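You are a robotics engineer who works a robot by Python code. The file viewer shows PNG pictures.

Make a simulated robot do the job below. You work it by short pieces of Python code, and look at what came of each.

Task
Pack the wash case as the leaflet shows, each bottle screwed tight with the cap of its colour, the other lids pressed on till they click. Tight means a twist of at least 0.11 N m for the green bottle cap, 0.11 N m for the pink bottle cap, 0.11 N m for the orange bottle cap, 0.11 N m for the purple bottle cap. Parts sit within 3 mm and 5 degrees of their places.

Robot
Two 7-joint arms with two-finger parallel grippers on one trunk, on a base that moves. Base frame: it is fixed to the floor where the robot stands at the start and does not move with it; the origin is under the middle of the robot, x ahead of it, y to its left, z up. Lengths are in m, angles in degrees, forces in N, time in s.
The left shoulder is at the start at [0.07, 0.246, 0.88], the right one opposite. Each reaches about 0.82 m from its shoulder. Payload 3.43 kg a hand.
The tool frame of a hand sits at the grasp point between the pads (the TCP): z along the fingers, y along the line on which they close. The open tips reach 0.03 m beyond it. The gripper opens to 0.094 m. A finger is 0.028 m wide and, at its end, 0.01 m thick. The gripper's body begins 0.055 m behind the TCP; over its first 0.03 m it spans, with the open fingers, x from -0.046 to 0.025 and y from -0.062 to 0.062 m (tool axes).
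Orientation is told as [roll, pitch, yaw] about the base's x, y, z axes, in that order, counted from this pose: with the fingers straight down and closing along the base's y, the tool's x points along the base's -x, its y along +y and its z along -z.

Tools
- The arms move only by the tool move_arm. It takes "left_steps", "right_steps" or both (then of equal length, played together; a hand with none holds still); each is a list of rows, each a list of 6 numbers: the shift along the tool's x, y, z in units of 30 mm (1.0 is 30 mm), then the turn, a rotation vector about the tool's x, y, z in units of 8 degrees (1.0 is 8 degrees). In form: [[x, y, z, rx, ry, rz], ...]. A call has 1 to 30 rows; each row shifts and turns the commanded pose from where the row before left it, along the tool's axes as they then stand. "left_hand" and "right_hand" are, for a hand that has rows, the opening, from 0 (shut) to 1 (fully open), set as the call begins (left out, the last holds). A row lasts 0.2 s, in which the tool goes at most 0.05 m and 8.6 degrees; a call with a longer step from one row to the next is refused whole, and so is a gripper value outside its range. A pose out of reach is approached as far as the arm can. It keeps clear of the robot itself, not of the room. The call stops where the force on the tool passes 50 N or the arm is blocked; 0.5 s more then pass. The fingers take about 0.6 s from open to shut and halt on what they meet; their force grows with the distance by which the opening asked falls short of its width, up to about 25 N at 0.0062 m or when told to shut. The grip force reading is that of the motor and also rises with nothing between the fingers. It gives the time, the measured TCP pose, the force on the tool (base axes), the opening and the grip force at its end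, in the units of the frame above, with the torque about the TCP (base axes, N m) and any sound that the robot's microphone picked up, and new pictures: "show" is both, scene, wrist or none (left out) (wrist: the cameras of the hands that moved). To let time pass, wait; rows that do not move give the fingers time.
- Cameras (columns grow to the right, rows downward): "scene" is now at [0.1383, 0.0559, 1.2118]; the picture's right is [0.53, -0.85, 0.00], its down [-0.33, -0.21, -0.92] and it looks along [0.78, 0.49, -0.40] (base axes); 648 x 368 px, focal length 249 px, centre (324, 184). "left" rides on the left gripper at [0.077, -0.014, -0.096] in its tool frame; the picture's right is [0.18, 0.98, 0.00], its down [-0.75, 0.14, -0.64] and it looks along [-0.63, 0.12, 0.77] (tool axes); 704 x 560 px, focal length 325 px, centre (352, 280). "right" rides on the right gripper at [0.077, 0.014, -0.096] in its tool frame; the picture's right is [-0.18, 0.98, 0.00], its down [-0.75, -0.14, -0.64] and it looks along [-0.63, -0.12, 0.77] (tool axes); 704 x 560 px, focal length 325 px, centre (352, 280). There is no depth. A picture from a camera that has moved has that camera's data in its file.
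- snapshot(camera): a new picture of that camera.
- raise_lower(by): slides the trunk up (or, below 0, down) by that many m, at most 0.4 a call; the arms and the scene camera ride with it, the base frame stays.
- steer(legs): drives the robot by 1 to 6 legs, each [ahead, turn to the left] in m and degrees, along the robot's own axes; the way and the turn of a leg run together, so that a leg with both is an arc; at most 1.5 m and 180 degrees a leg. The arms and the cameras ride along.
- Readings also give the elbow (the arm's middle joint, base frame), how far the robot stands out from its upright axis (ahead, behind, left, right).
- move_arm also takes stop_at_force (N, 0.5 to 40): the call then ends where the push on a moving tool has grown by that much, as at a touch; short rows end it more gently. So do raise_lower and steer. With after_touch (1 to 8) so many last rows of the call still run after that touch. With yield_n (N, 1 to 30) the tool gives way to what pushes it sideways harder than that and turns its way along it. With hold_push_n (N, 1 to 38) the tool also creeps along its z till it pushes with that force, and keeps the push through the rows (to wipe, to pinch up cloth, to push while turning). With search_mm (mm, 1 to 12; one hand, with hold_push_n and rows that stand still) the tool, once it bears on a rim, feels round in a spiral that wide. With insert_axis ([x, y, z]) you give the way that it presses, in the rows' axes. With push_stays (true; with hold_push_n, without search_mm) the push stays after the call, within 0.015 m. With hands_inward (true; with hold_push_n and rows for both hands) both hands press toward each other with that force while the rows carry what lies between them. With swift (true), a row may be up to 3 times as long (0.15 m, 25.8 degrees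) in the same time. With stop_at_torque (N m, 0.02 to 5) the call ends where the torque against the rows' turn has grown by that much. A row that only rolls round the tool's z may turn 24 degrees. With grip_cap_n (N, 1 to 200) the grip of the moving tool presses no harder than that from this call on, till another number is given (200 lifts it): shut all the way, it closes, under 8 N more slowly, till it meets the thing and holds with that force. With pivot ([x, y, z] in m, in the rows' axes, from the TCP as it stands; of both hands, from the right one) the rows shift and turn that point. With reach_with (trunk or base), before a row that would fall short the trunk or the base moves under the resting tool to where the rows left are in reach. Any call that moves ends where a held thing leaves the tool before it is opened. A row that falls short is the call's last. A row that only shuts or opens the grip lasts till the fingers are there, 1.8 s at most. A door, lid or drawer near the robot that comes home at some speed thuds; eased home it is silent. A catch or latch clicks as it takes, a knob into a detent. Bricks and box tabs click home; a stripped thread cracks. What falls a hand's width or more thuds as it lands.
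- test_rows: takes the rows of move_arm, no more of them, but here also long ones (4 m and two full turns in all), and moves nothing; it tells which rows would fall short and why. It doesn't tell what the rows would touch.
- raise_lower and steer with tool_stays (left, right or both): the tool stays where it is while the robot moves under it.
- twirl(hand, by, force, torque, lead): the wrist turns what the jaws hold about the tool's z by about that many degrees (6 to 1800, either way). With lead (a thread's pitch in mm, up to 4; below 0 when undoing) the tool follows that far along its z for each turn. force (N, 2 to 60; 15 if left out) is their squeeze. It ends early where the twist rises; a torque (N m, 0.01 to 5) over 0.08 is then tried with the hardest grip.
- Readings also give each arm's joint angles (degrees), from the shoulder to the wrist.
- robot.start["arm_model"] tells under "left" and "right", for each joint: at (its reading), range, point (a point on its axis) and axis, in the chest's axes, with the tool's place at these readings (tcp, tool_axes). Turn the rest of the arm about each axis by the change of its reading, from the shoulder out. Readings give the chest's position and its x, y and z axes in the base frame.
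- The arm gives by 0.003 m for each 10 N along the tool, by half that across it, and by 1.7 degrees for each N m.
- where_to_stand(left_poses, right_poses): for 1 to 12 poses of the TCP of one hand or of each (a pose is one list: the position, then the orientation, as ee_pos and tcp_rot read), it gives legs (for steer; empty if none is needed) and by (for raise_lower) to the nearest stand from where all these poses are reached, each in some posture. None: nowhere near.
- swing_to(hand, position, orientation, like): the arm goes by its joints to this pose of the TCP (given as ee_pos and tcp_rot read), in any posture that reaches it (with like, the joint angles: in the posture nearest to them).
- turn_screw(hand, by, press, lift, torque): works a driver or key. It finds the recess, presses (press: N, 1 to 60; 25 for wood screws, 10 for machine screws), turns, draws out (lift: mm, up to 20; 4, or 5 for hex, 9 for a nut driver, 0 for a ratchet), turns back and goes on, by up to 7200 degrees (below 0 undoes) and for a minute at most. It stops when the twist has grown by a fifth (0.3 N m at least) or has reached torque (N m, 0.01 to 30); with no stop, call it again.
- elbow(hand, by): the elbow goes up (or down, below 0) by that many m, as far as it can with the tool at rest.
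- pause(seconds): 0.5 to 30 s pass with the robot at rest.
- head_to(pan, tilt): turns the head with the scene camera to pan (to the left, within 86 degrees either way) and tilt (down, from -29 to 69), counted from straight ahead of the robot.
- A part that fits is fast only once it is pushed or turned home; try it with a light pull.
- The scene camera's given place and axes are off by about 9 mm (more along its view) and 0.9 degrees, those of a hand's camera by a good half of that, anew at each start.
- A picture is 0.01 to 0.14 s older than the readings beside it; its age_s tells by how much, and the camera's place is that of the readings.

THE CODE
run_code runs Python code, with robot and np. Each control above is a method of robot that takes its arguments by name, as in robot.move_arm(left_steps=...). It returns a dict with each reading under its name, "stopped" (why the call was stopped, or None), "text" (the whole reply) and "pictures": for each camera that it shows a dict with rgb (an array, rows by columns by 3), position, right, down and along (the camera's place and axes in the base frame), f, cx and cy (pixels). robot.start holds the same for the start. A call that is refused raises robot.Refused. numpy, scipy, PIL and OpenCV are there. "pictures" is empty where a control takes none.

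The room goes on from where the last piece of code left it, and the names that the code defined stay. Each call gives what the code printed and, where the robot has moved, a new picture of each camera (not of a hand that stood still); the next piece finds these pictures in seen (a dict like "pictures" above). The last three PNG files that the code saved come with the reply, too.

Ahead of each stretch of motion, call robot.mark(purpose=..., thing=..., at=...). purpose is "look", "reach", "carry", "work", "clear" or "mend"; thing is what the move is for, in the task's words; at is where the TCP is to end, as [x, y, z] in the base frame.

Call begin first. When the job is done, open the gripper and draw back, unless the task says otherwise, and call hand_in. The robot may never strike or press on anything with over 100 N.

Request:
begin()

```text
The code runs in /workdir/runs/start0.
time: 0.0
left_ee_pos: [0.3567, 0.4649, 1.1526]
left_tcp_rot: [0.1, -0.1, 0.1]
left_wrist_force: [0.9, 0.6, 0.3]
left_moment: [0.0, 0.02, 0.02]
left_width: 0.094
left_grip_force: 0.1
left_joint angles: [169.6, 3.2, -43.8, 52.0, 79.6, -163.7, 32.9]
left_elbow: [0.1411, 0.28, 1.1576]
right_ee_pos: [0.3575, 0.0302, 1.0887]
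right_tcp_rot: [0.4, 0.0, -0.3]
right_wrist_force: [-0.6, 0.4, 0.6]
right_moment: [0.03, 0.04, 0.04]
right_width: 0.094
right_grip_force: 0.1
right_joint angles: [152.6, 3.9, 76.9, 63.2, 94.0, 143.4, -172.5]
right_elbow: [0.2102, -0.2339, 1.1352]
trunk travel left (down, up): [-0.46, 0.38]
robot x, y, heading: [0.0016, 0.001, -0.0]
stands out: [0.415, 0.272, 0.528, 0.31]
chest position: [0.0003, 0.0, 0.8799]
chest axes: [[1.0, 0.0, -0.0001], [0.0, 1.0, -0.0001], [0.0001, 0.0001, 1.0]]
head pan, tilt: [32.3, 23.3]
at 0 s; pictures: scene, right, left
```

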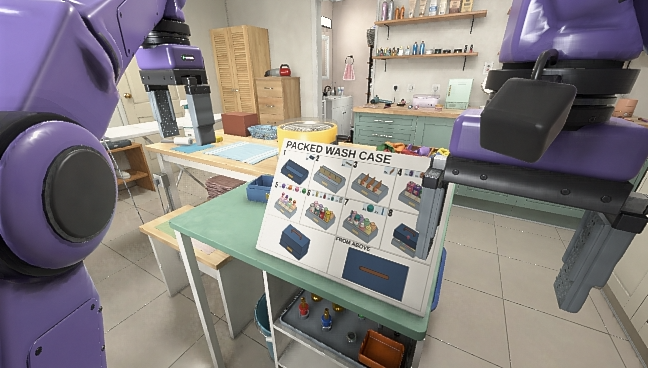

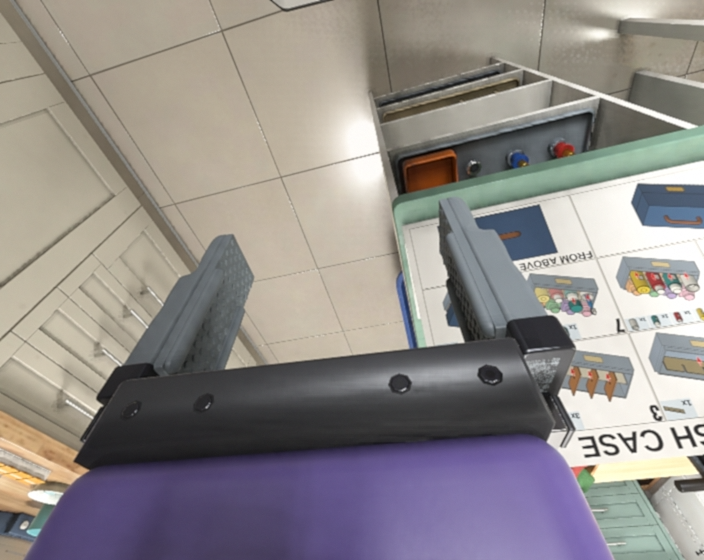

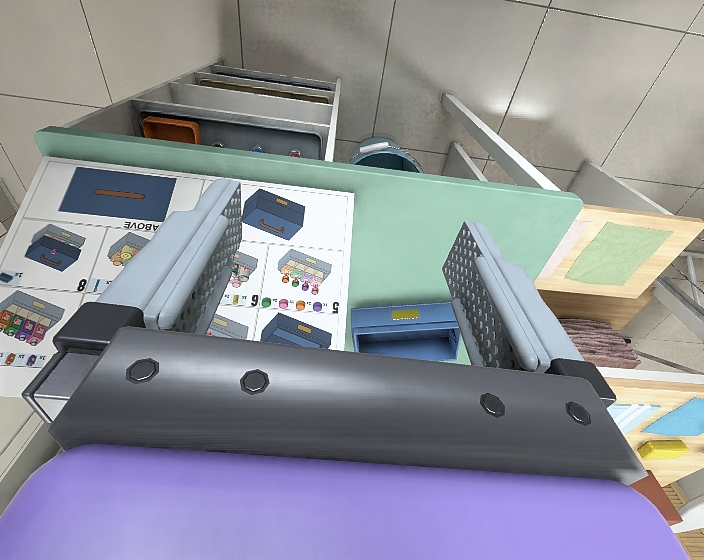

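```python
import numpy as np, cv2, json
from PIL import Image
print({k:(v if k not in ('pictures','text') else None) for k,v in robot.start.items()})
for k,p in robot.start['pictures'].items():
    print(k,{a:(b if a!='rgb' else b.shape) for a,b in p.items()})
def crop(img,x0,y0,x1,y1,s,name):
    Image.fromarray(img[y0:y1,x0:x1]).resize((int((x1-x0)*s),int((y1-y0)*s)),Image.LANCZOS).save(name)
crop(robot.start['pictures']['scene']['rgb'],240,120,470,368,5,'a.png')
print([m for m in dir(robot) if not m.startswith('_')])
```

```text
{'stopped': None, 'text': None, 'time': 0.0, 'left_ee_pos': [0.3567, 0.4649, 1.1526], 'left_tcp_rot': [0.1, -0.1, 0.1], 'left_wrist_force': [0.9, 0.6, 0.3], 'left_moment': [0.0, 0.02, 0.02], 'left_width': 0.094, 'left_grip_force': 0.1, 'left_joint angles': [169.6, 3.2, -43.8, 52.0, 79.6, -163.7, 32.9], 'left_elbow': [0.1411, 0.28, 1.1576], 'right_ee_pos': [0.3575, 0.0302, 1.0887], 'right_tcp_rot': [0.4, 0.0, -0.3], 'right_wrist_force': [-0.6, 0.4, 0.6], 'right_moment': [0.03, 0.04, 0.04], 'right_width': 0.094, 'right_grip_force': 0.1, 'right_joint angles': [152.6, 3.9, 76.9, 63.2, 94.0, 143.4, -172.5], 'right_elbow': [0.2102, -0.2339, 1.1352], 'trunk travel left (down, up)': [-0.46, 0.38], 'robot x, y, heading': [0.0016, 0.001, -0.0], 'stands out': [0.415, 0.272, 0.528, 0.31], 'chest position': [0.0003, 0.0, 0.8799], 'chest axes': [[1.0, 0.0, -0.0001], [0.0, 1.0, -0.0001], [0.0001, 0.0001, 1.0]], 'head pan, tilt': [32.3, 23.3], 'pictures': None, 'arm_model': {'left': {'at': [169.6, 3.2, -43.8, 52.02, 79.56, -163.71, 32.93], 'range': [[-66.0, 170.0], [-23.0, 147.0], [-147.0, 147.0], [2.0, 144.0], [-164.0, 164.0], [-164.0, 164.0], [-172.0, 172.0]], 'point': [[0.0699, 0.1769, 0.0001], [0.0699, 0.2462, 0.0001], [0.0856, 0.251, 0.0854], [0.1429, 0.2828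, 0.2795], [0.2055, 0.3334, 0.356], [0.3567, 0.4651, 0.4633], [0.3568, 0.4652, 0.4083]], 'axis': [[0.0, -1.0, -0.0001], [-0.9836, 0.0, 0.1804], [-0.1801, -0.0556, -0.9821], [-0.6881, 0.7206, 0.0854], [-0.6649, -0.579, -0.4719], [-0.4721, -0.7275, 0.4978], [-0.0017, -0.0021, 1.0]], 'slides': [False, False, False, False, False, False, False], 'tcp': [0.357, 0.4655, 0.2733], 'tool_axes': [[-1.0, 0.0007, -0.0017], [0.0007, 1.0, 0.0021], [0.0017, 0.0021, -1.0]]}, 'right': {'at': [152.6, 3.88, 76.91, 63.19, 94.04, 143.37, -172.45], 'range': [[-66.0, 170.0], [-23.0, 147.0], [-147.0, 147.0], [2.0, 144.0], [-164.0, 164.0], [-164.0, 164.0], [-172.0, 172.0]], 'point': [[0.0699, -0.1772, 0.0001], [0.0699, -0.2464, 0.0], [0.1098, -0.2523, 0.077], [0.2097, -0.2372, 0.2552], [0.263, -0.1625, 0.3177], [0.3571, 0.0278, 0.3993], [0.3571, 0.0283, 0.3443]], 'axis': [[0.0, -1.0, -0.0001], [0.8879, 0.0001, -0.4601], [0.459, -0.0678, 0.8858], [-0.8577, 0.2259, 0.4618], [0.4136, 0.8367, 0.359], [-0.1091, 0.8632, -0.4929], [0.0007, 0.0085, -1.0]], 'slides': [False, False, False, False, False, False, False], 'tcp': [0.3572, 0.0294, 0.2093], 'tool_axes': [[-1.0, 0.005, -0.0007], [0.005, 1.0, 0.0085], [0.0007, 0.0085, -1.0]]}}}
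scene {'position': array([0.1383, 0.0559, 1.2118]), 'right': array([ 5.340e-01, -8.455e-01,  1.000e-04]), 'down': array([-0.3341, -0.2111, -0.9186]), 'along': array([ 0.7767,  0.4905, -0.3952]), 'f': 249.0, 'cx': 324.0, 'cy': 184.0, 'age_s': 0.03, 'rgb': (368, 648, 3)}
right {'position': array([0.2808, 0.0427, 1.1861]), 'right': array([0.1886, 0.982 , 0.0079]), 'down': array([ 0.7524, -0.1497,  0.6415]), 'along': array([ 0.6311, -0.1151, -0.7671]), 'f': 325.0, 'cx': 352.0, 'cy': 280.0, 'age_s': 0.05, 'rgb': (560, 704, 3)}
left {'position': array([0.2815, 0.4521, 1.2494]), 'right': array([-0.1839,  0.9829,  0.0016]), 'down': array([0.7518, 0.1395, 0.6444]), 'along': array([ 0.6332,  0.1197, -0.7647]), 'f': 325.0, 'cx': 352.0, 'cy': 280.0, 'age_s': 0.03, 'rgb': (560, 704, 3)}
['Refused', 'start']
at 0 s; pictures: a.png
```

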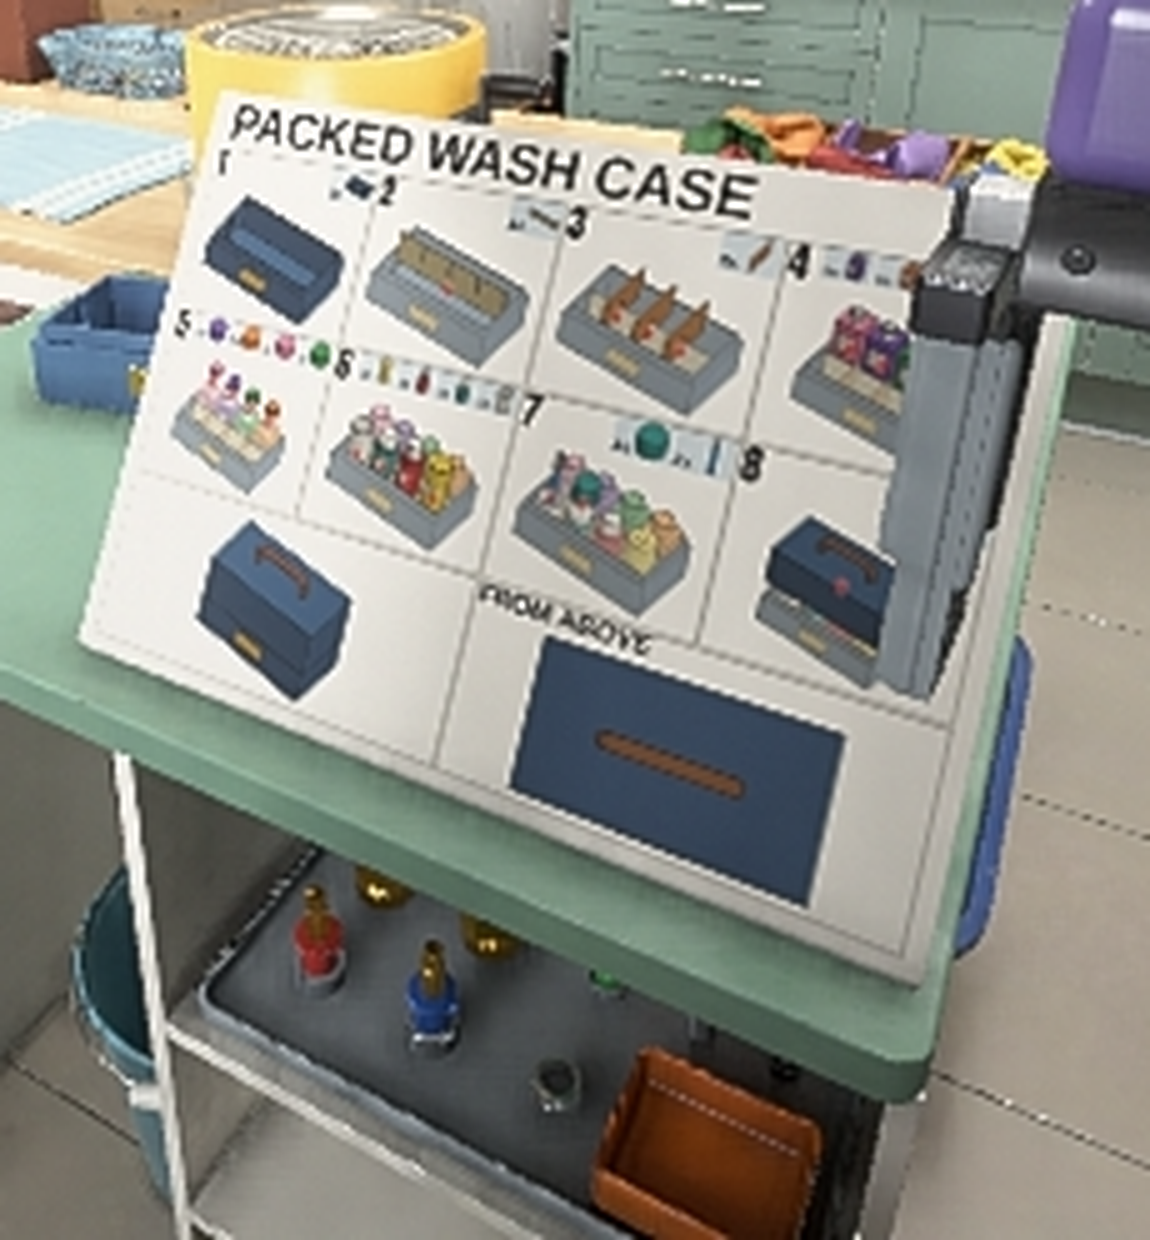

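```python
L=robot.start['pictures']['left']['rgb'];R=robot.start['pictures']['right']['rgb']
def crop(img,x0,y0,x1,y1,s,name,rot=0):
    im=Image.fromarray(img[y0:y1,x0:x1]).resize((int((x1-x0)*s),int((y1-y0)*s)),Image.LANCZOS)
    if rot: im=im.rotate(rot,expand=True)
    im.save(name)
crop(L,0,140,470,410,3,'a.png',180)
crop(R,390,130,704,490,3.5,'b.png',180)
crop(robot.start['pictures']['scene']['rgb'],100,60,500,260,3.5,'c.png')
```

```text
at 0 s; pictures: a.png, b.png, c.png
```

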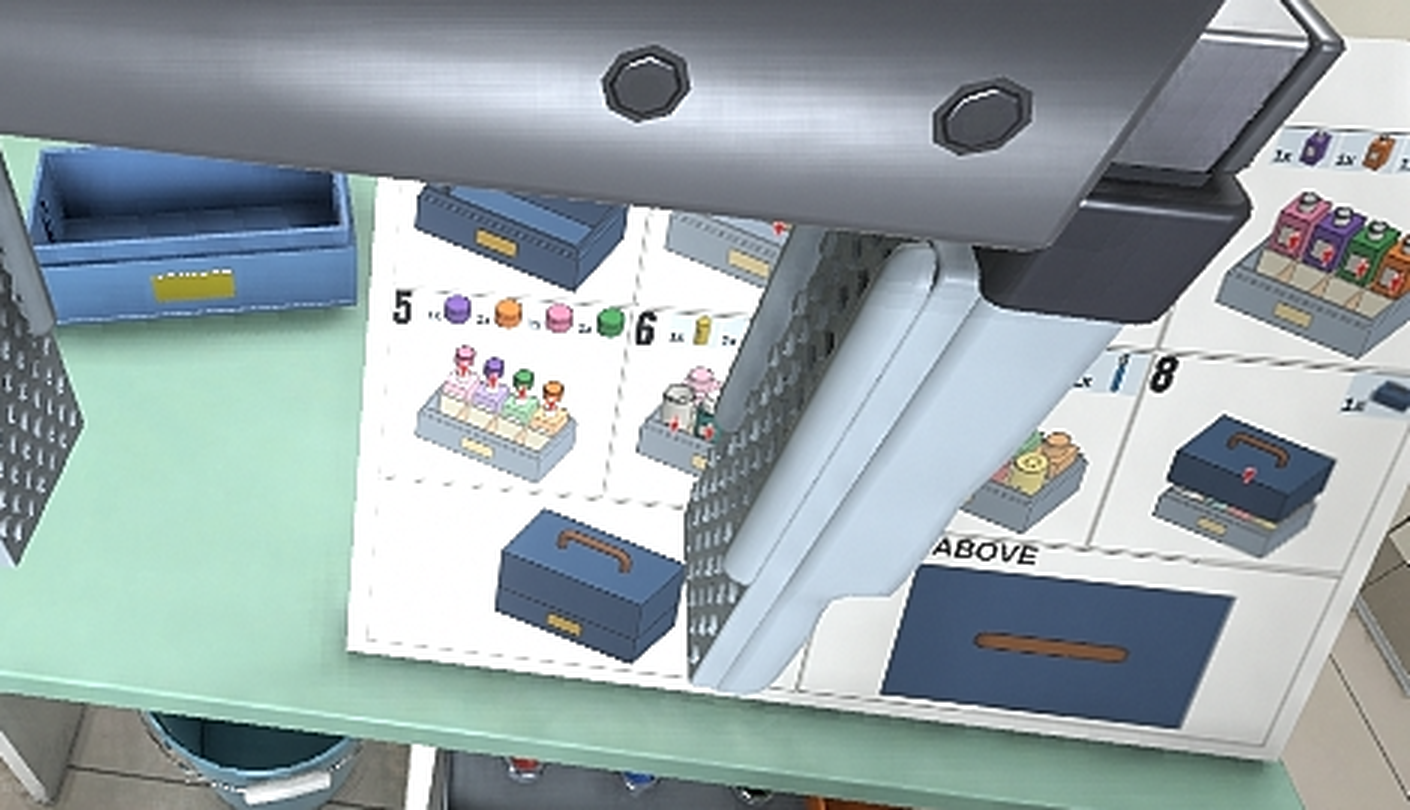

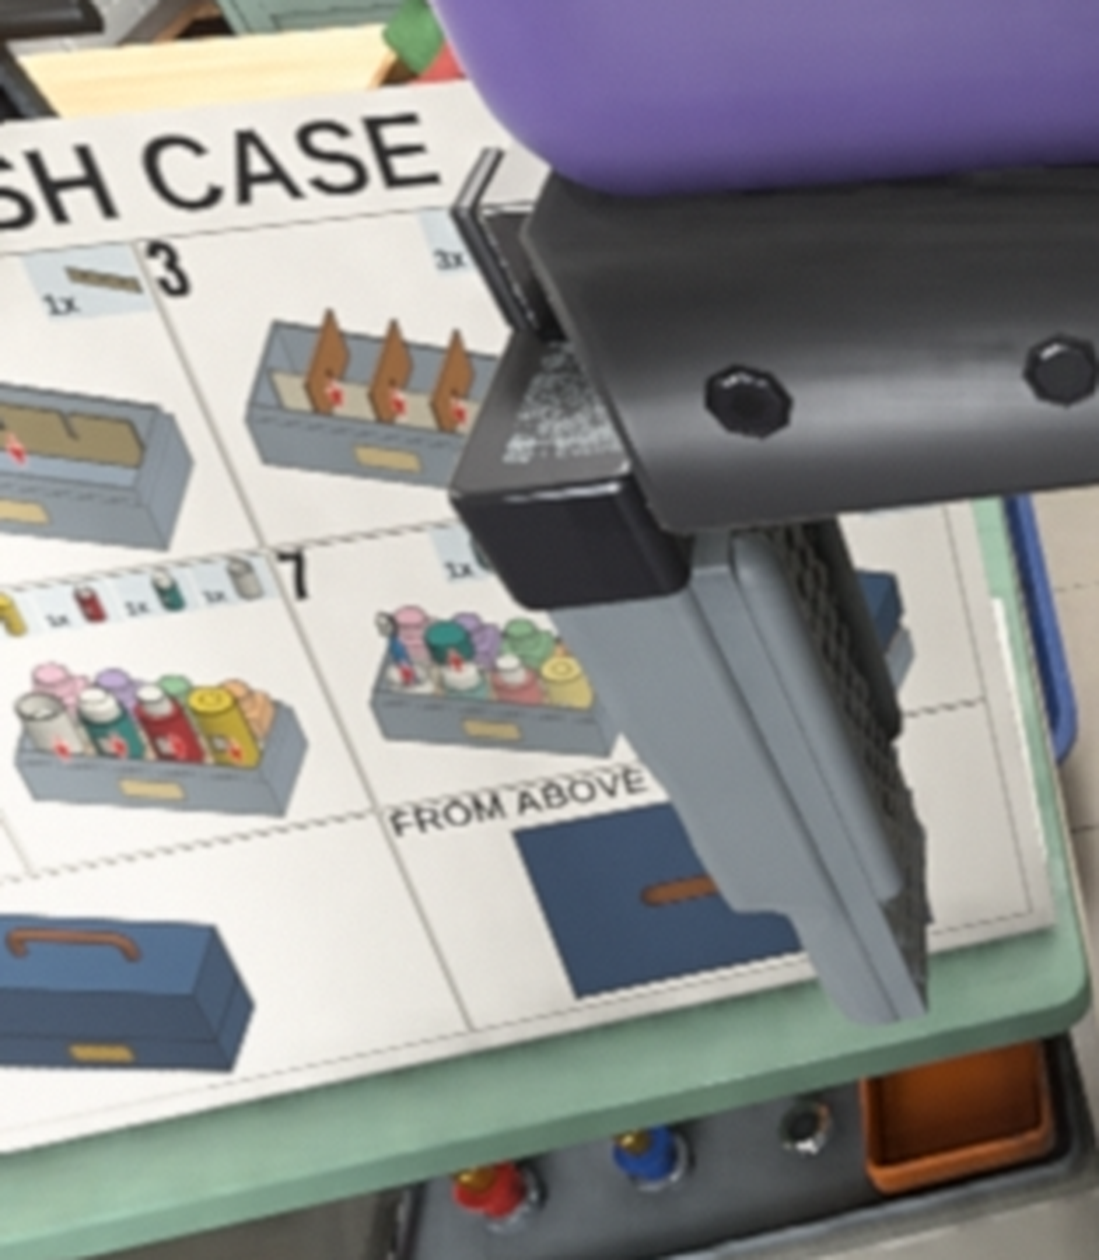

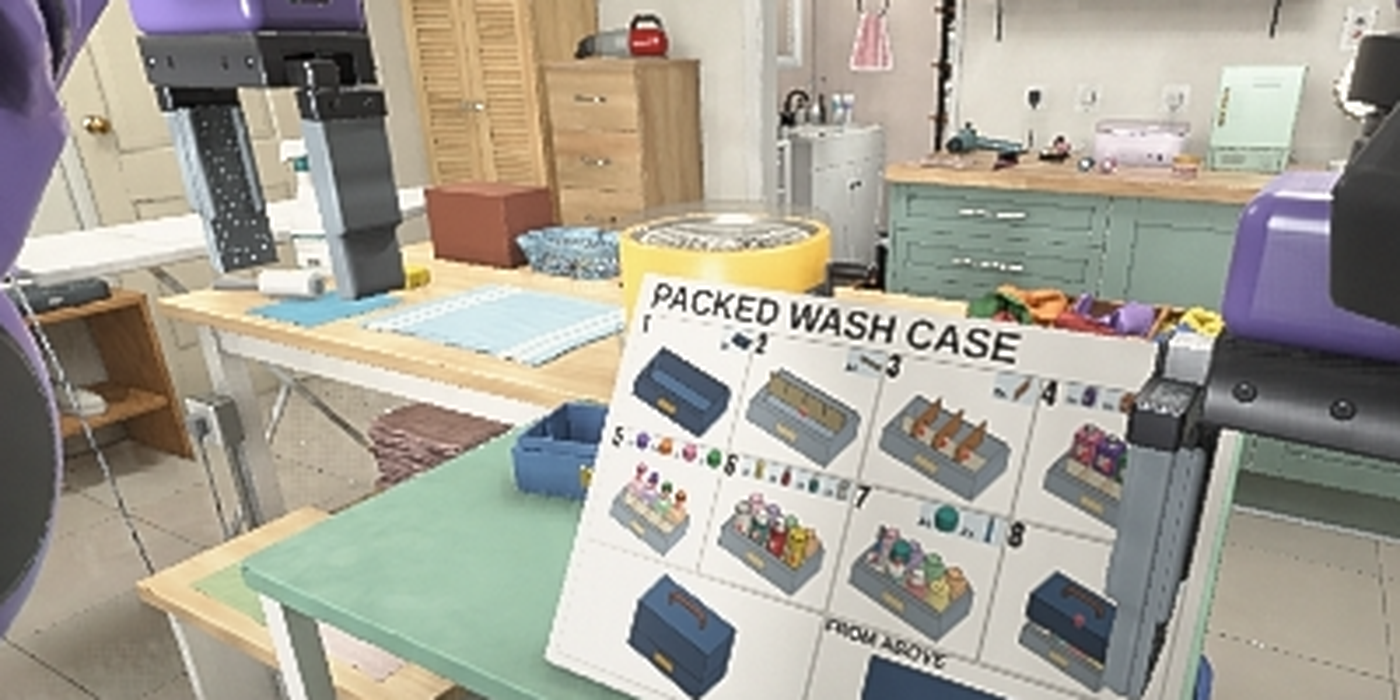

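```python
from scipy.spatial.transform import Rotation as Rot
def ray(p,u,v):
    d=np.array(p['along'])+(u-p['cx'])/p['f']*np.array(p['right'])+(v-p['cy'])/p['f']*np.array(p['down'])
    return np.array(p['position']),d/np.linalg.norm(d)
def onz(p,u,v,z):
    o,d=ray(p,u,v); return o+d*(z-o[2])/d[2]
def proj(p,X):
    X=np.asarray(X,float); d=X-np.array(p['position']); w=d@np.array(p['along'])
    return np.stack([p['cx']+p['f']*(d@np.array(p['right']))/w,p['cy']+p['f']*(d@np.array(p['down']))/w],-1)
def tri(*obs):
    A=np.zeros((3,3));b=np.zeros(3)
    for p,u,v in obs:
        o,d=ray(p,u,v);M=np.eye(3)-np.outer(d,d);A+=M;b+=M@o
    X=np.linalg.solve(A,b)
    return X,[np.round(proj(p,X)-[u,v],1) for p,u,v in obs]
np.set_printoptions(precision=4,suppress=True,linewidth=150)
S0,L0,R0=[robot.start['pictures'][k] for k in('scene','left','right')]
print('table left corner',tri((S0,170,223),(L0,583,199)))
print('table right corner',tri((S0,426,334),(L0,36,131),(R0,393,201)))
print('leaflet BL',tri((S0,256,248),(L0,354,193)))
print('leaflet BR',tri((S0,424,317),(L0,45,157),(R0,403,226)))
print('case FL bottom',tri((S0,247.5,200),(L0,451,303)))
```

```text
table left corner (array([0.4497, 0.8503, 0.7764]), [array([-2.6,  0.7]), array([-4.3,  3.6])])
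table right corner (array([0.484 , 0.0632, 0.7933]), [array([-0.5,  2.2]), array([-1.3,  1.1]), array([1.1, 1.3])])
leaflet BL (array([0.4924, 0.4937, 0.7974]), [array([-1. ,  0.7]), array([-1.1,  1.8])])
leaflet BR (array([0.5131, 0.072 , 0.8042]), [array([0.9, 0. ]), array([0.2, 1. ]), array([ 0.8, -1.6])])
case FL bottom (array([0.671 , 0.7181, 0.8038]), [array([ 0.3, -0.2]), array([ 0.3, -0.6])])
at 0 s; pictures: none, as the robot has not moved
```

```python
robot.mark(purpose="look",thing="wash case and its parts",at=[0.357,0.465,1.48])
r=robot.raise_lower(by=0.33)
print(r['text'])
r=robot.head_to(pan=30,tilt=35)
S1=r['pictures']['scene']
crop(S1['rgb'],0,0,648,368,2.4,'a.png')
```

```text
time: 4.3
left_ee_pos: [0.3575, 0.4651, 1.4835]
left_tcp_rot: [0.1, -0.1, 0.1]
left_wrist_force: [0.0, 1.0, 0.0]
left_moment: [0.0, -0.02, -0.03]
left_width: 0.094
left_grip_force: 0.1
left_joint angles: [169.6, 3.1, -43.9, 52.1, 79.4, -163.5, 32.7]
left_elbow: [0.1449, 0.2828, 1.4893]
right_ee_pos: [0.3579, 0.0289, 1.4175]
right_tcp_rot: [0.4, 0.0, -0.3]
right_wrist_force: [0.1, -0.6, 0.4]
right_moment: [-0.07, -0.01, 0.01]
right_width: 0.094
right_grip_force: 0.0
right_joint angles: [152.4, 4.0, 77.0, 63.4, 94.0, 143.2, -172.2]
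right_elbow: [0.21, -0.2359, 1.4645]
trunk travel left (down, up): [-0.79, 0.05]
robot x, y, heading: [0.0016, 0.001, -0.0]
stands out: [0.415, 0.272, 0.528, 0.311]
chest position: [-0.0003, 0.0006, 1.2095]
chest axes: [[1.0, 0.0, -0.0001], [0.0, 1.0, -0.0002], [0.0001, 0.0002, 1.0]]
head pan, tilt: [32.3, 23.3]
at 5 s; pictures: scene, right, left, a.png
```

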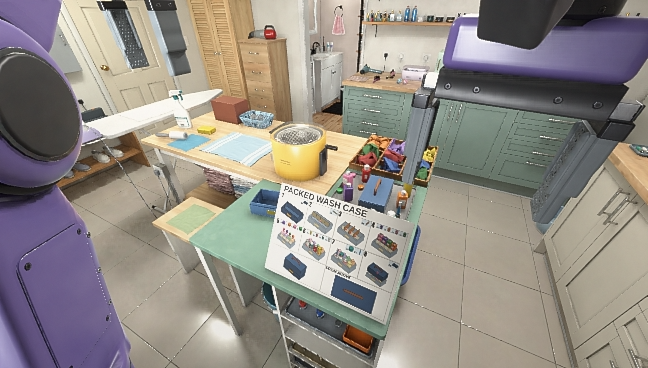

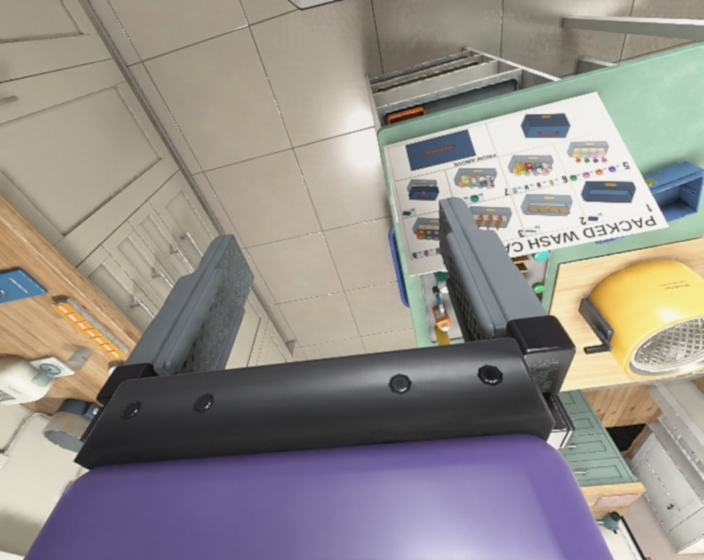

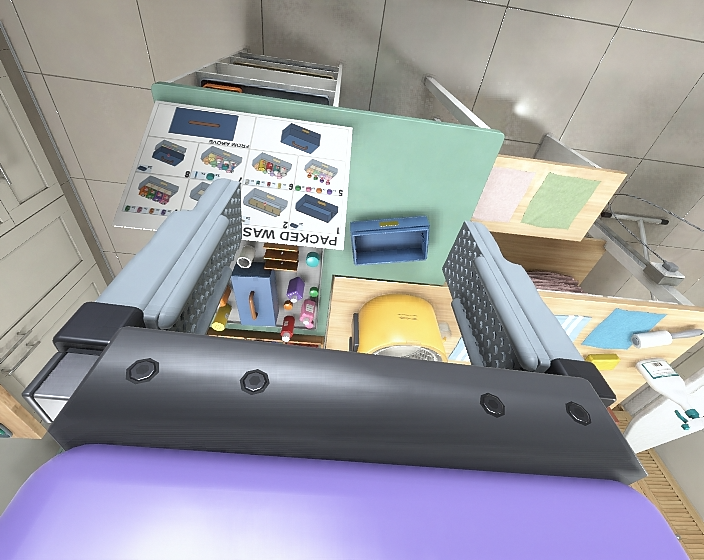

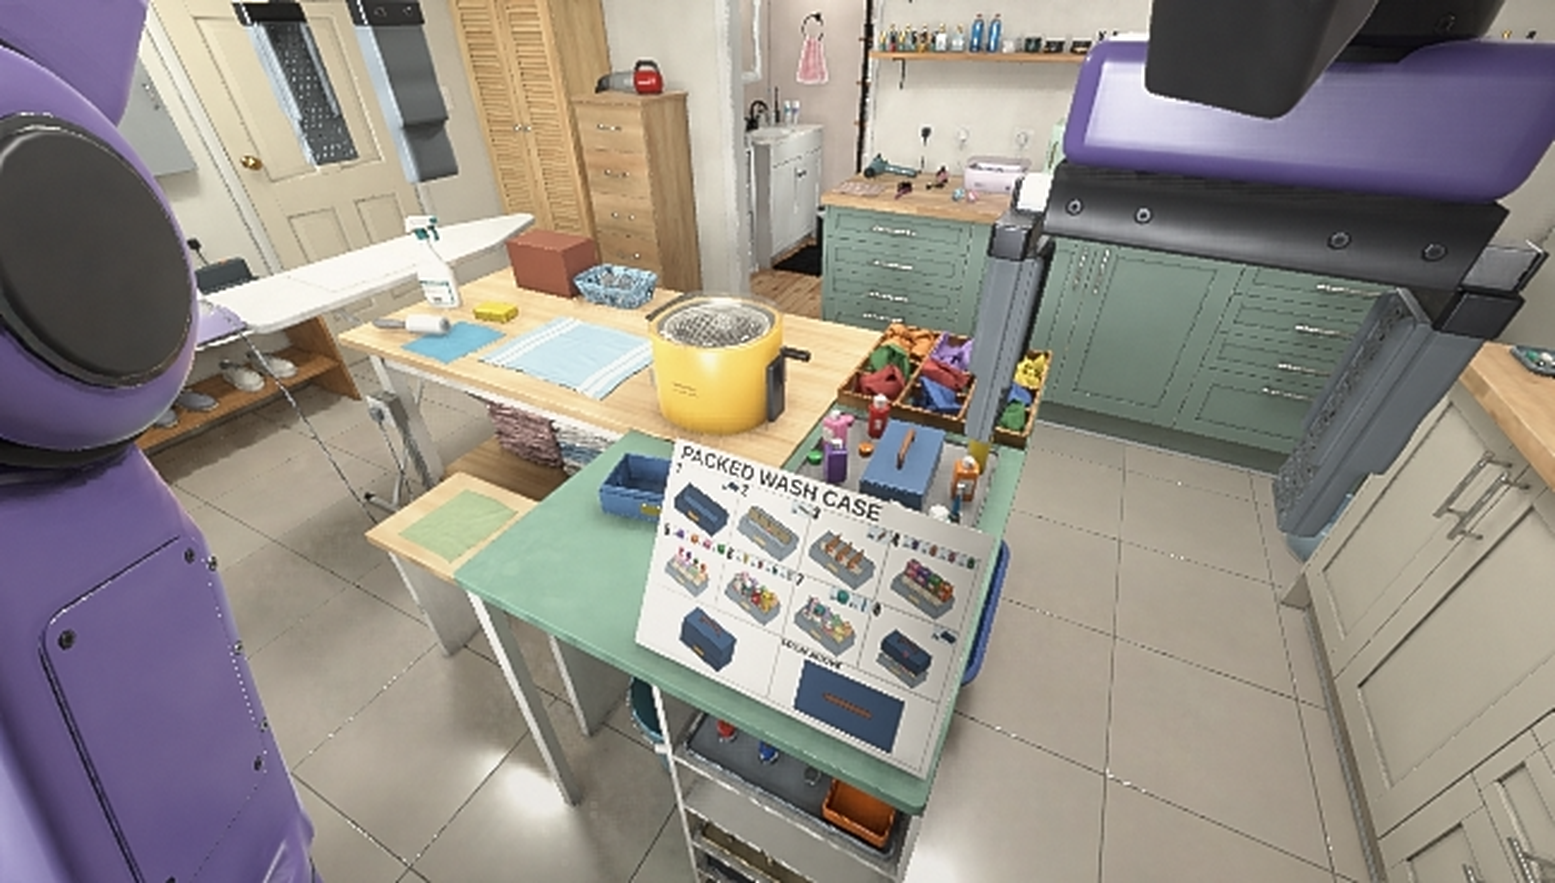

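```python
L1=seen['left'];R1=seen['right']
crop(L1['rgb'],190,200,450,350,5.5,'a.png',180)
crop(L1['rgb'],105,90,365,260,5.5,'b.png',180)
crop(R1['rgb'],380,80,704,360,4.4,'c.png',180)
for n,(u,v) in dict(fl=(502,131),fr=(152,86),back1=(445,286),inner=(331,276),trayfar=(326,337)).items(): print(n,onz(L1,u,v,0.795))
for n,(u,v) in dict(fl=(190,239),fr=(386,338),back_r=(427,188),bl=(263,179)).items(): print(n,onz(S1,u,v,0.795))
print('floor');
for n,(u,v) in dict(leg=(239,335),cab=(570,368),cab2=(545,255),cab3=(510,196),cab4=(433,172),benchleg=(186,272),bl2=(245,305)).items(): print(n,onz(S1,u,v,0.0))
print(tri((S1,282,183),(L1,343,249),(R1,668,227)),tri((S1,417,224),(L1,114,226),(R1,410,274)))
```

```text
fl [0.4309 0.8271 0.795 ]
fr [0.4821 0.0624 0.795 ]
back1 [0.8993 0.8697 0.795 ]
inner [0.9246 0.5047 0.795 ]
trayfar [1.2169 0.5278 0.795 ]
fl [0.4529 0.8291 0.795 ]
fr [0.4884 0.0597 0.795 ]
back_r [1.2565 0.1057 0.795 ]
bl [0.9115 0.8643 0.795 ]
floor
leg [0.4717 0.8025 0.    ]
cab [ 1.2117 -0.8011  0.    ]
cab2 [ 2.0374 -0.7831  0.    ]
cab3 [ 2.7564 -0.5759  0.    ]
cab4 [2.8402 0.1721 0.    ]
benchleg [0.5869 1.4355 0.    ]
bl2 [0.6184 0.9003 0.    ]
(array([0.6433, 0.4998, 1.057 ]), [array([0. , 0.3]), array([-0.6,  2.2]), array([ 0.6, -2.4])]) (array([0.6633, 0.0776, 1.0601]), [array([-1.5,  0.6]), array([-0.8,  0.5]), array([-1.,  1.])])
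at 5 s; pictures: a.png, b.png, c.png
```

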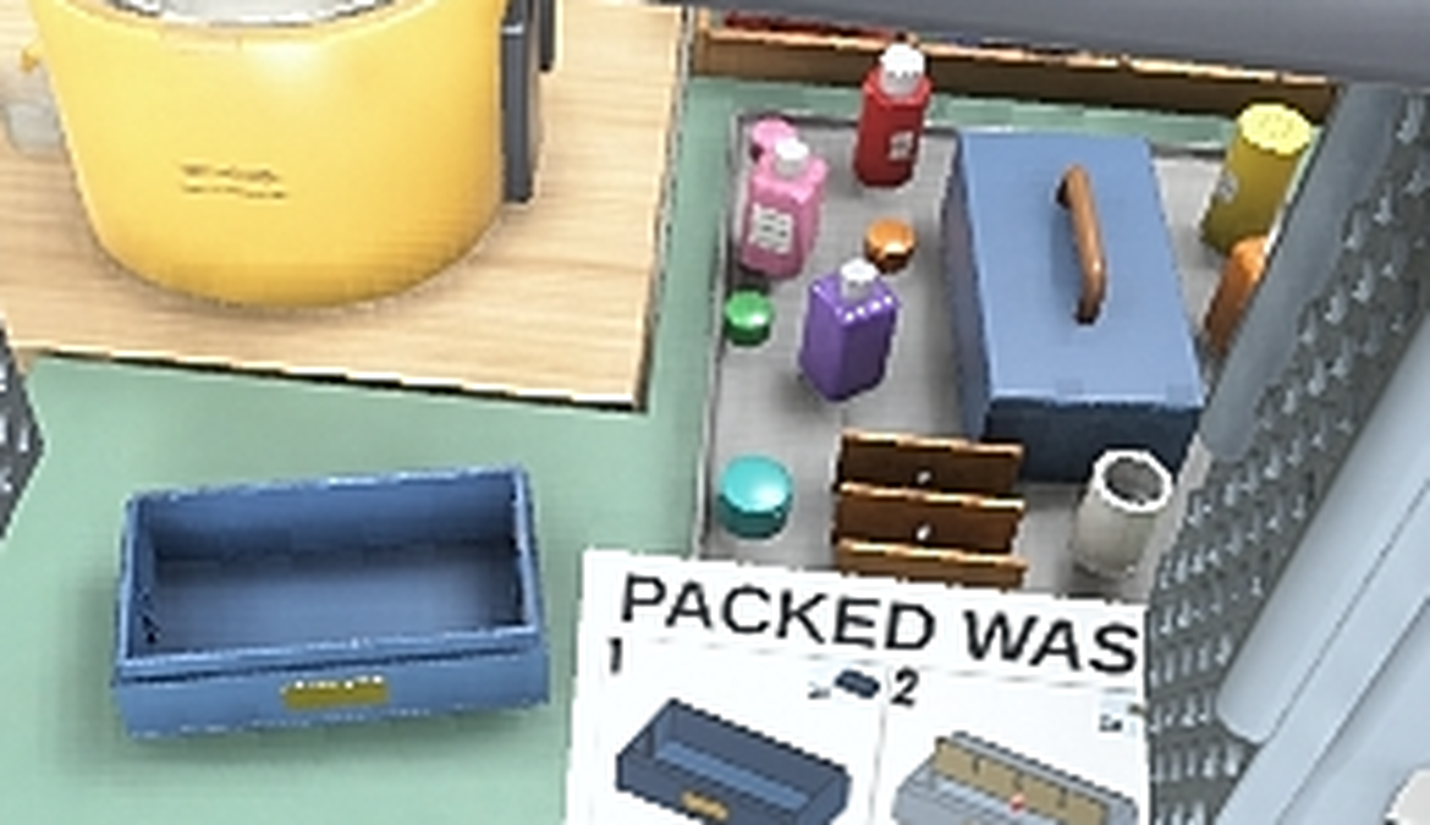

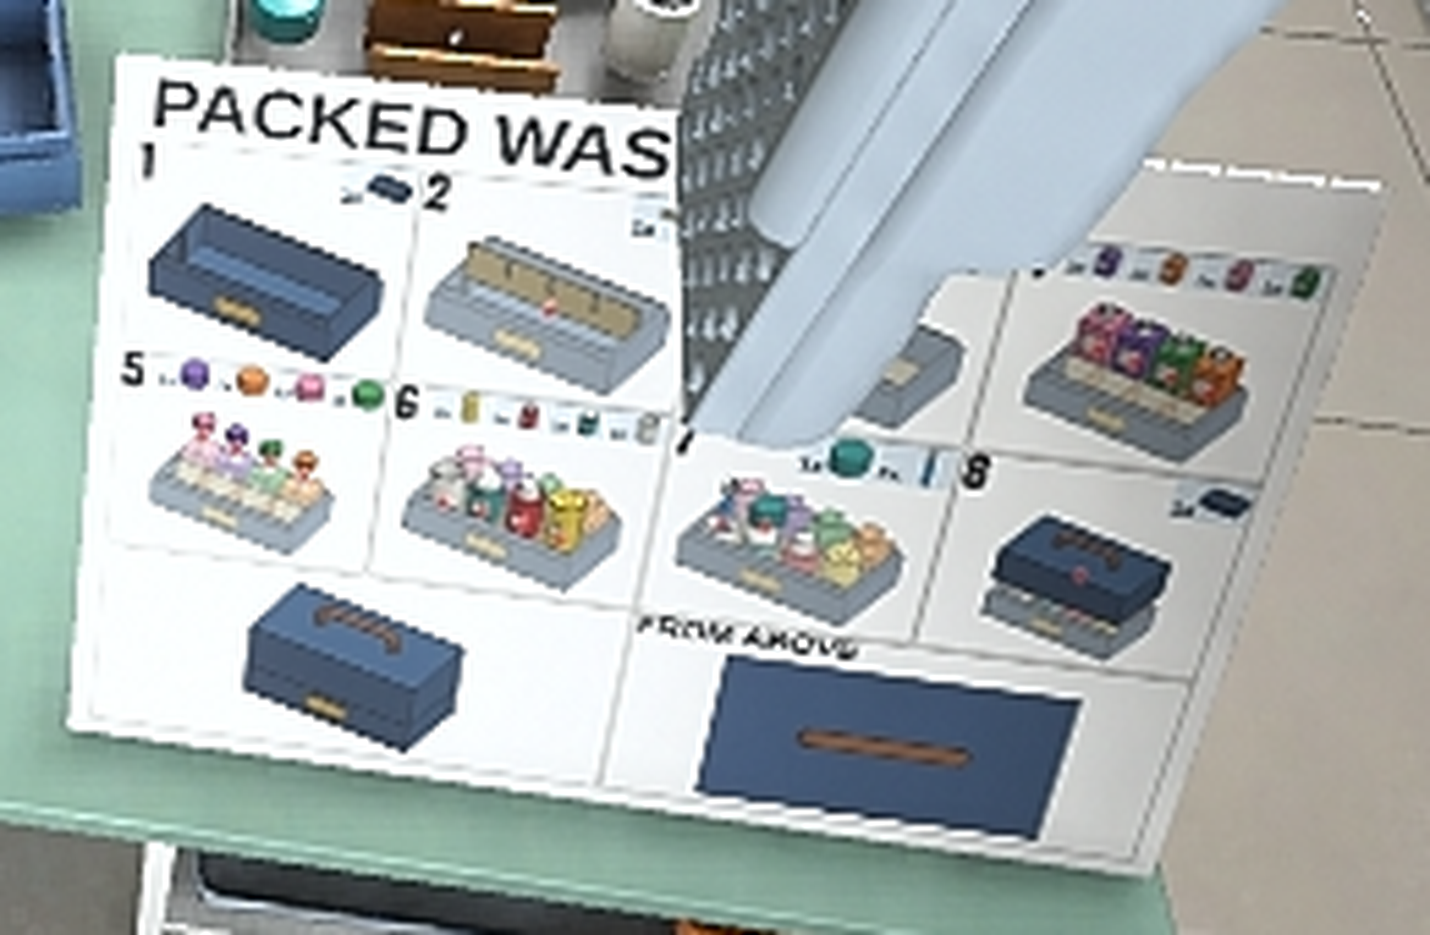

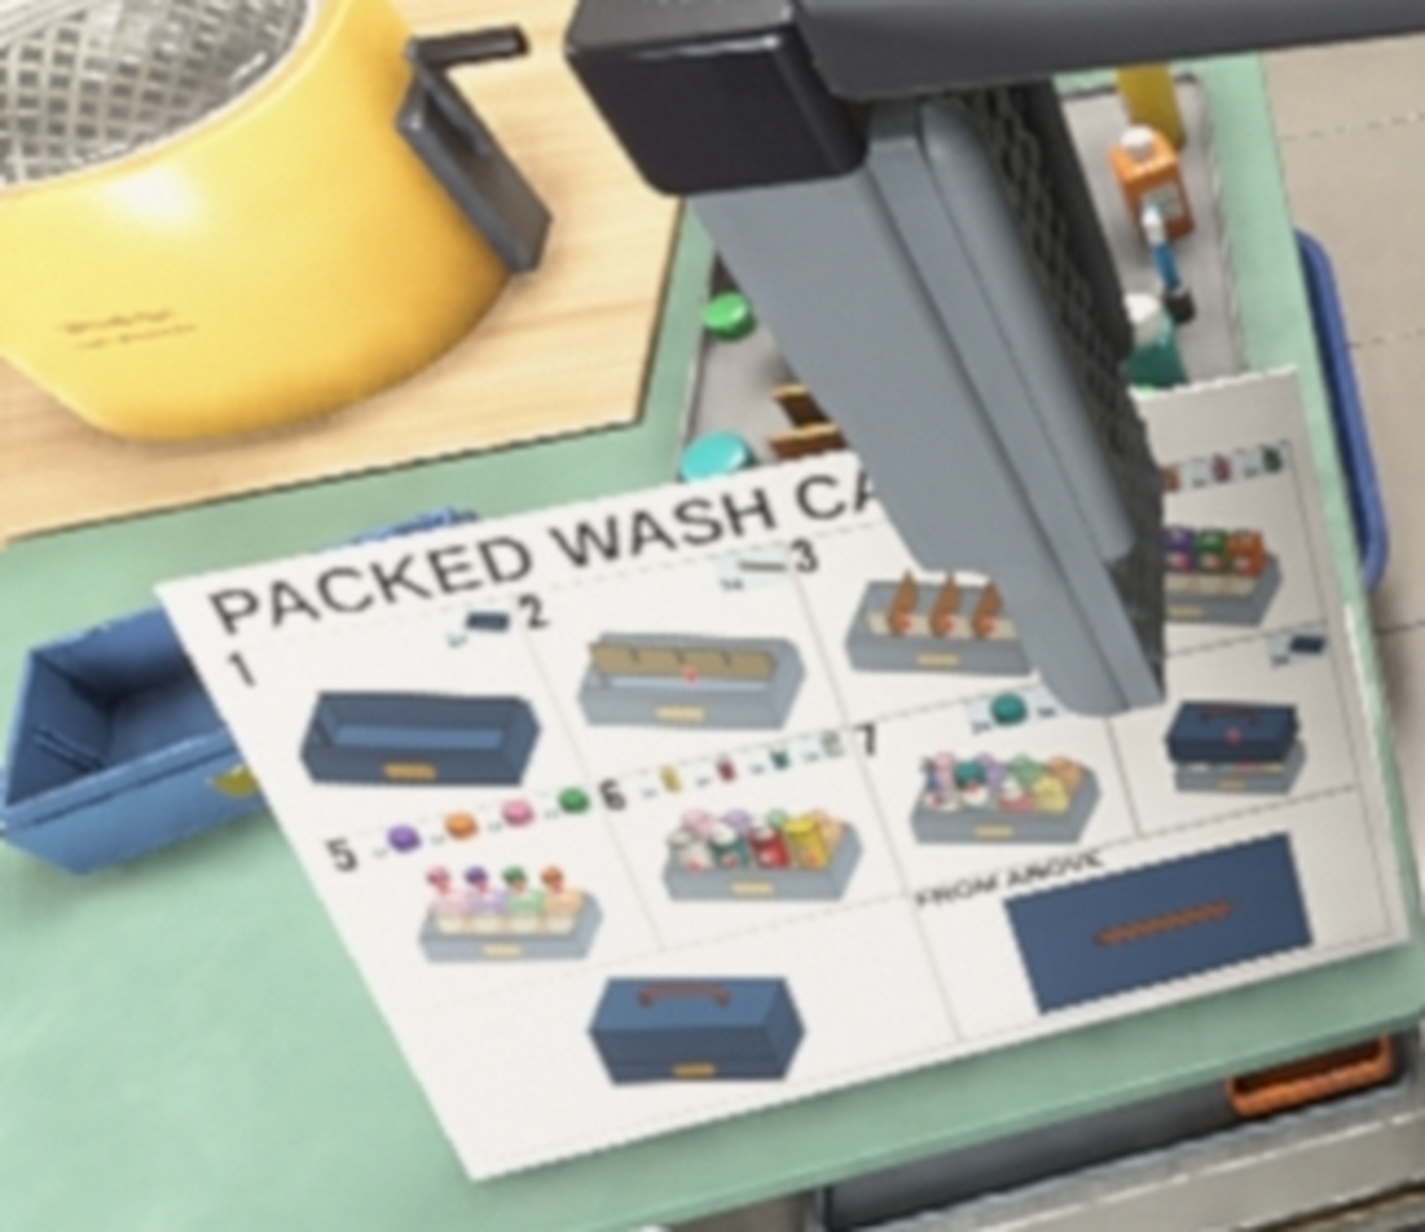

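```python
crop(np.vstack([R0['rgb'][0:40,240:400],R1['rgb'][0:40,240:400]]),0,0,160,80,6,'a.png')
print(tri((R0,283,10),(R1,300,9)))
def l1(u,v,z): return onz(L1,450-u/5.5,350-v/5.5,z)
pts=dict(red=(885,172,.8),pinkcap=(773,135,.82),pink=(770,262,.8),ocap=(890,238,.82),gcap=(748,305,.82),purple=(845,378,.8),teal=(757,485,.83),div1=(930,443,.85),div3=(930,558,.85),tube=(1108,555,.8),yellow=(1235,235,.8),lid=(1085,245,.89),trayc=(735,118,.81),caseFL=(130,738,.795),caseFR=(547,700,.795))
for k,(u,v,z) in pts.items(): print(k,l1(u,v,z))
def r1(u,v,z): return onz(R1,704-u/4.4,360-v/4.4,z)
print('blue',tri((R1,704-1300/4.4,360-235/4.4),(S1,419,226)),tri((R1,704-1375/4.4,360-585/4.4),(S1,402,285)))
print('orange',r1(1165,225,.8),'brush',r1(1180,305,.81),'tealb',r1(1155,375,.82))
for name,poses in dict(case=[[0.73,0.55,0.9,0,0,0],[0.73,0.70,0.9,0,0,0]],both=[[0.73,0.70,0.9,0,0,90],[1.13,0.45,0.85,0,0,90],[1.13,0.16,0.88,0,0,90]],tray=[[1.13,0.45,0.85,0,0,90],[1.13,0.16,0.88,0,0,90]]).items():
    for h in('left_poses','right_poses'):
        r=robot.where_to_stand(**{h:poses}); print(name,h,r['text'])
```

```text
(array([ 0.2561, -0.0966,  0.2751]), [array([-0.1, -0.6]), array([0. , 0.4])])
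red [1.1375 0.3882 0.8   ]
pinkcap [1.1367 0.4611 0.82  ]
pink [1.0454 0.4518 0.8   ]
ocap [1.0586 0.3834 0.82  ]
gcap [0.9892 0.4608 0.82  ]
purple [0.9615 0.4004 0.8   ]
teal [0.8533 0.4421 0.83  ]
div1 [0.8815 0.357  0.85  ]
div3 [0.8088 0.3538 0.85  ]
tube [0.8639 0.255  0.8   ]
yellow [1.12   0.1741 0.8   ]
lid [1.0006 0.286  0.89  ]
trayc [1.1597 0.4868 0.81  ]
caseFL [0.6692 0.7285 0.795 ]
caseFR [0.7274 0.5307 0.795 ]
blue (array([1.3401, 0.0995, 0.4705]), [array([-1.5, -0.1]), array([-1. , -0.6])]) (array([0.9821, 0.0782, 0.3647]), [array([-0.6,  0. ]), array([-0.4, -0.3])])
orange [1.0363 0.1788 0.8   ] brush [0.948  0.1687 0.81  ] tealb [0.882  0.1839 0.82  ]
case left_poses legs: [[0.0, 63.4], [0.3354, 0.0], [0.0, -78.4]]
by: 0.0
case right_poses legs: [[0.0, 76.0], [0.6185, 0.0], [0.0, -46.0]]
by: 0.0
both left_poses legs: None
by: None
both right_poses legs: None
by: None
tray left_poses legs: [[0.0, -14.0], [0.9277, 0.0], [0.0, 14.0]]
by: 0.0
tray right_poses legs: None
by: None
at 5 s; pictures: scene, a.png
```

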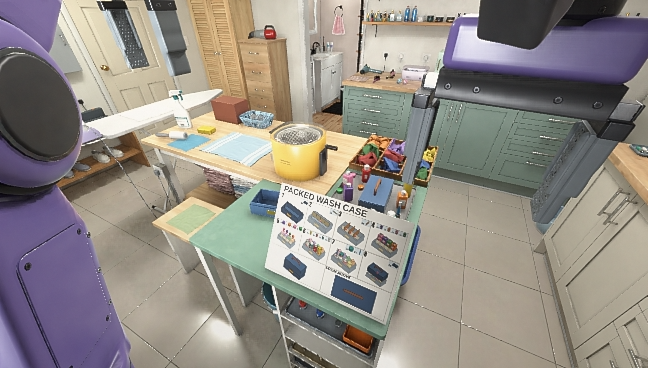

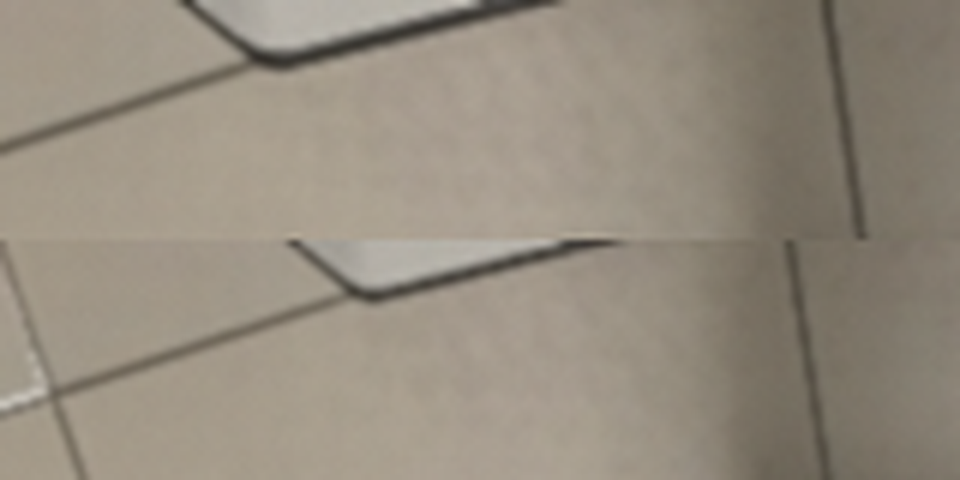

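```python
import time, pickle
for uv in[(78,0),(150,135),(230,255),(293,350)]: print('cab floor',onz(R1,*uv,0))
for uv in[(0,200),(60,275),(120,345)]: print('counter',onz(R1,*uv,0.9))
print('cart',tri((L0,340,80),(L1,342,67)),tri((R0,371,93),(R1,368,76),(L1,243,52)))
RD=np.diag([-1.,1,-1])
def Rm(rpy): return Rot.from_euler('xyz',rpy,degrees=True).as_matrix()@RD
def rpy(R): return Rot.from_matrix(R@RD).as_euler('xyz',degrees=True)
AM=robot.start['arm_model']
def fk(h,q):
    m=AM[h];T=np.eye(4);pts=[]
    for i in range(7):
        a=np.array(m['axis'][i]);a=a/np.linalg.norm(a);p=np.array(m['point'][i])
        pts.append((T@np.r_[p,1])[:3])
        Ri=Rot.from_rotvec(a*np.radians(q[i]-m['at'][i])).as_matrix()
        Ti=np.eye(4);Ti[:3,:3]=Ri;Ti[:3,3]=p-Ri@p;T=T@Ti
    return (T@np.r_[m['tcp'],1])[:3],T[:3,:3]@np.array(m['tool_axes']).T,np.array(pts)
ST=dict(robot.start);PICS=[]
def upd(r,tag=''):
    for k,v in r.items():
        if k not in('pictures',): ST[k]=v
    for c,p in (r.get('pictures') or {}).items():
        q=dict(p);q['cam']=c;q['tag']=tag;q['id']=len(PICS);q['base']=list(ST['robot x, y, heading']);q['t']=ST['time']
        if c!='scene': q['tcp']=np.array(ST[c+'_ee_pos']);q['R']=Rm(ST[c+'_tcp_rot']);q['w']=ST[c+'_width']
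        else: q['head']=list(ST['head pan, tilt'])
        PICS.append(q);LAST[c]=q
    return r
LAST={}
upd(robot.start,'start')
r=robot.snapshot(camera='left');print(r.keys());print(r['text'])
```

```text
cab floor [ 0.078  -0.8852  0.    ]
cab floor [ 0.534  -0.8988  0.    ]
cab floor [ 1.2073 -0.8297  0.    ]
cab floor [ 2.1012 -0.7402  0.    ]
counter [ 0.4387 -0.708   0.9   ]
counter [ 0.6322 -0.7364  0.9   ]
counter [ 0.896  -0.7633  0.9   ]
cart (array([ 0.4763,  0.448 , -0.0258]), [array([-0.4, -0.1]), array([0.3, 0. ])]) (array([0.4835, 0.0733, 0.0914]), [array([1.1, 0.2]), array([-1. , -0.3]), array([0. , 0.1])])
dict_keys(['stopped', 'text', 'taken', 'pictures'])
taken
at 5 s; pictures: none, as the robot has not moved
```

```python
def sim(legs,p=None):
    x,y,h=p if p is not None else ST['robot x, y, heading'];out=[]
    for d,t in legs:
        for k in range(20):
            hm=np.radians(h+t/40);x+=d/20*np.cos(hm);y+=d/20*np.sin(hm);h+=t/20;out.append((x,y,h))
    return np.array(out)
legs=[[0,-38],[0.33,0],[0.45,45],[0.26,0],[0,87]]
o=sim(legs);print(o[19::20]);print(np.min(np.hypot(o[:,0]-0.485,o[:,1]-0.06)))
robot.mark(purpose="reach",thing="parts on the tray",at=[0.92,0.08,1.42])
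r=upd(robot.steer(legs=legs),'side0');print(r['text'])
r=upd(robot.head_to(pan=0,tilt=52),'side0')
for c in('left','right'): upd(robot.snapshot(camera=c),'side0')
crop(LAST['scene']['rgb'],120,60,520,368,3.5,'a.png')
```

```text
[[  0.0016   0.001  -38.    ]
 [  0.2616  -0.2022 -38.    ]
 [  0.6842  -0.3194   7.    ]
 [  0.9423  -0.2877   7.    ]
 [  0.9423  -0.2877  94.    ]]
0.3436803053418442
time: 17.1
left_ee_pos: [0.4262, 0.035, 1.4849]
left_tcp_rot: [0.0, -0.1, 93.7]
left_wrist_force: [0.1, 0.5, 1.1]
left_moment: [0.02, -0.04, -0.02]
left_width: 0.094
left_grip_force: 0.0
left_joint angles: [169.7, 3.4, -43.4, 51.8, 79.9, -164.4, 33.8]
left_elbow: [0.62, -0.1676, 1.4893]
right_ee_pos: [0.8616, 0.0633, 1.4196]
right_tcp_rot: [0.4, 0.1, 93.5]
right_wrist_force: [0.6, 0.3, -0.2]
right_moment: [-0.03, 0.02, 0.03]
right_width: 0.094
right_grip_force: 0.1
right_joint angles: [152.6, 3.8, 76.9, 63.1, 94.1, 143.4, -172.5]
right_elbow: [1.1367, -0.0666, 1.4636]
trunk travel left (down, up): [-0.79, 0.05]
robot x, y, heading: [0.9134, -0.2896, 93.9]
stands out: [0.415, 0.272, 0.527, 0.31]
chest position: [0.9131, -0.291, 1.2102]
chest axes: [[-0.066, 0.9978, 0.0002], [-0.9978, -0.066, 0.0], [0.0, -0.0002, 1.0]]
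head pan, tilt: [30.0, 35.1]
at 18 s; pictures: scene, right, left, a.png
```

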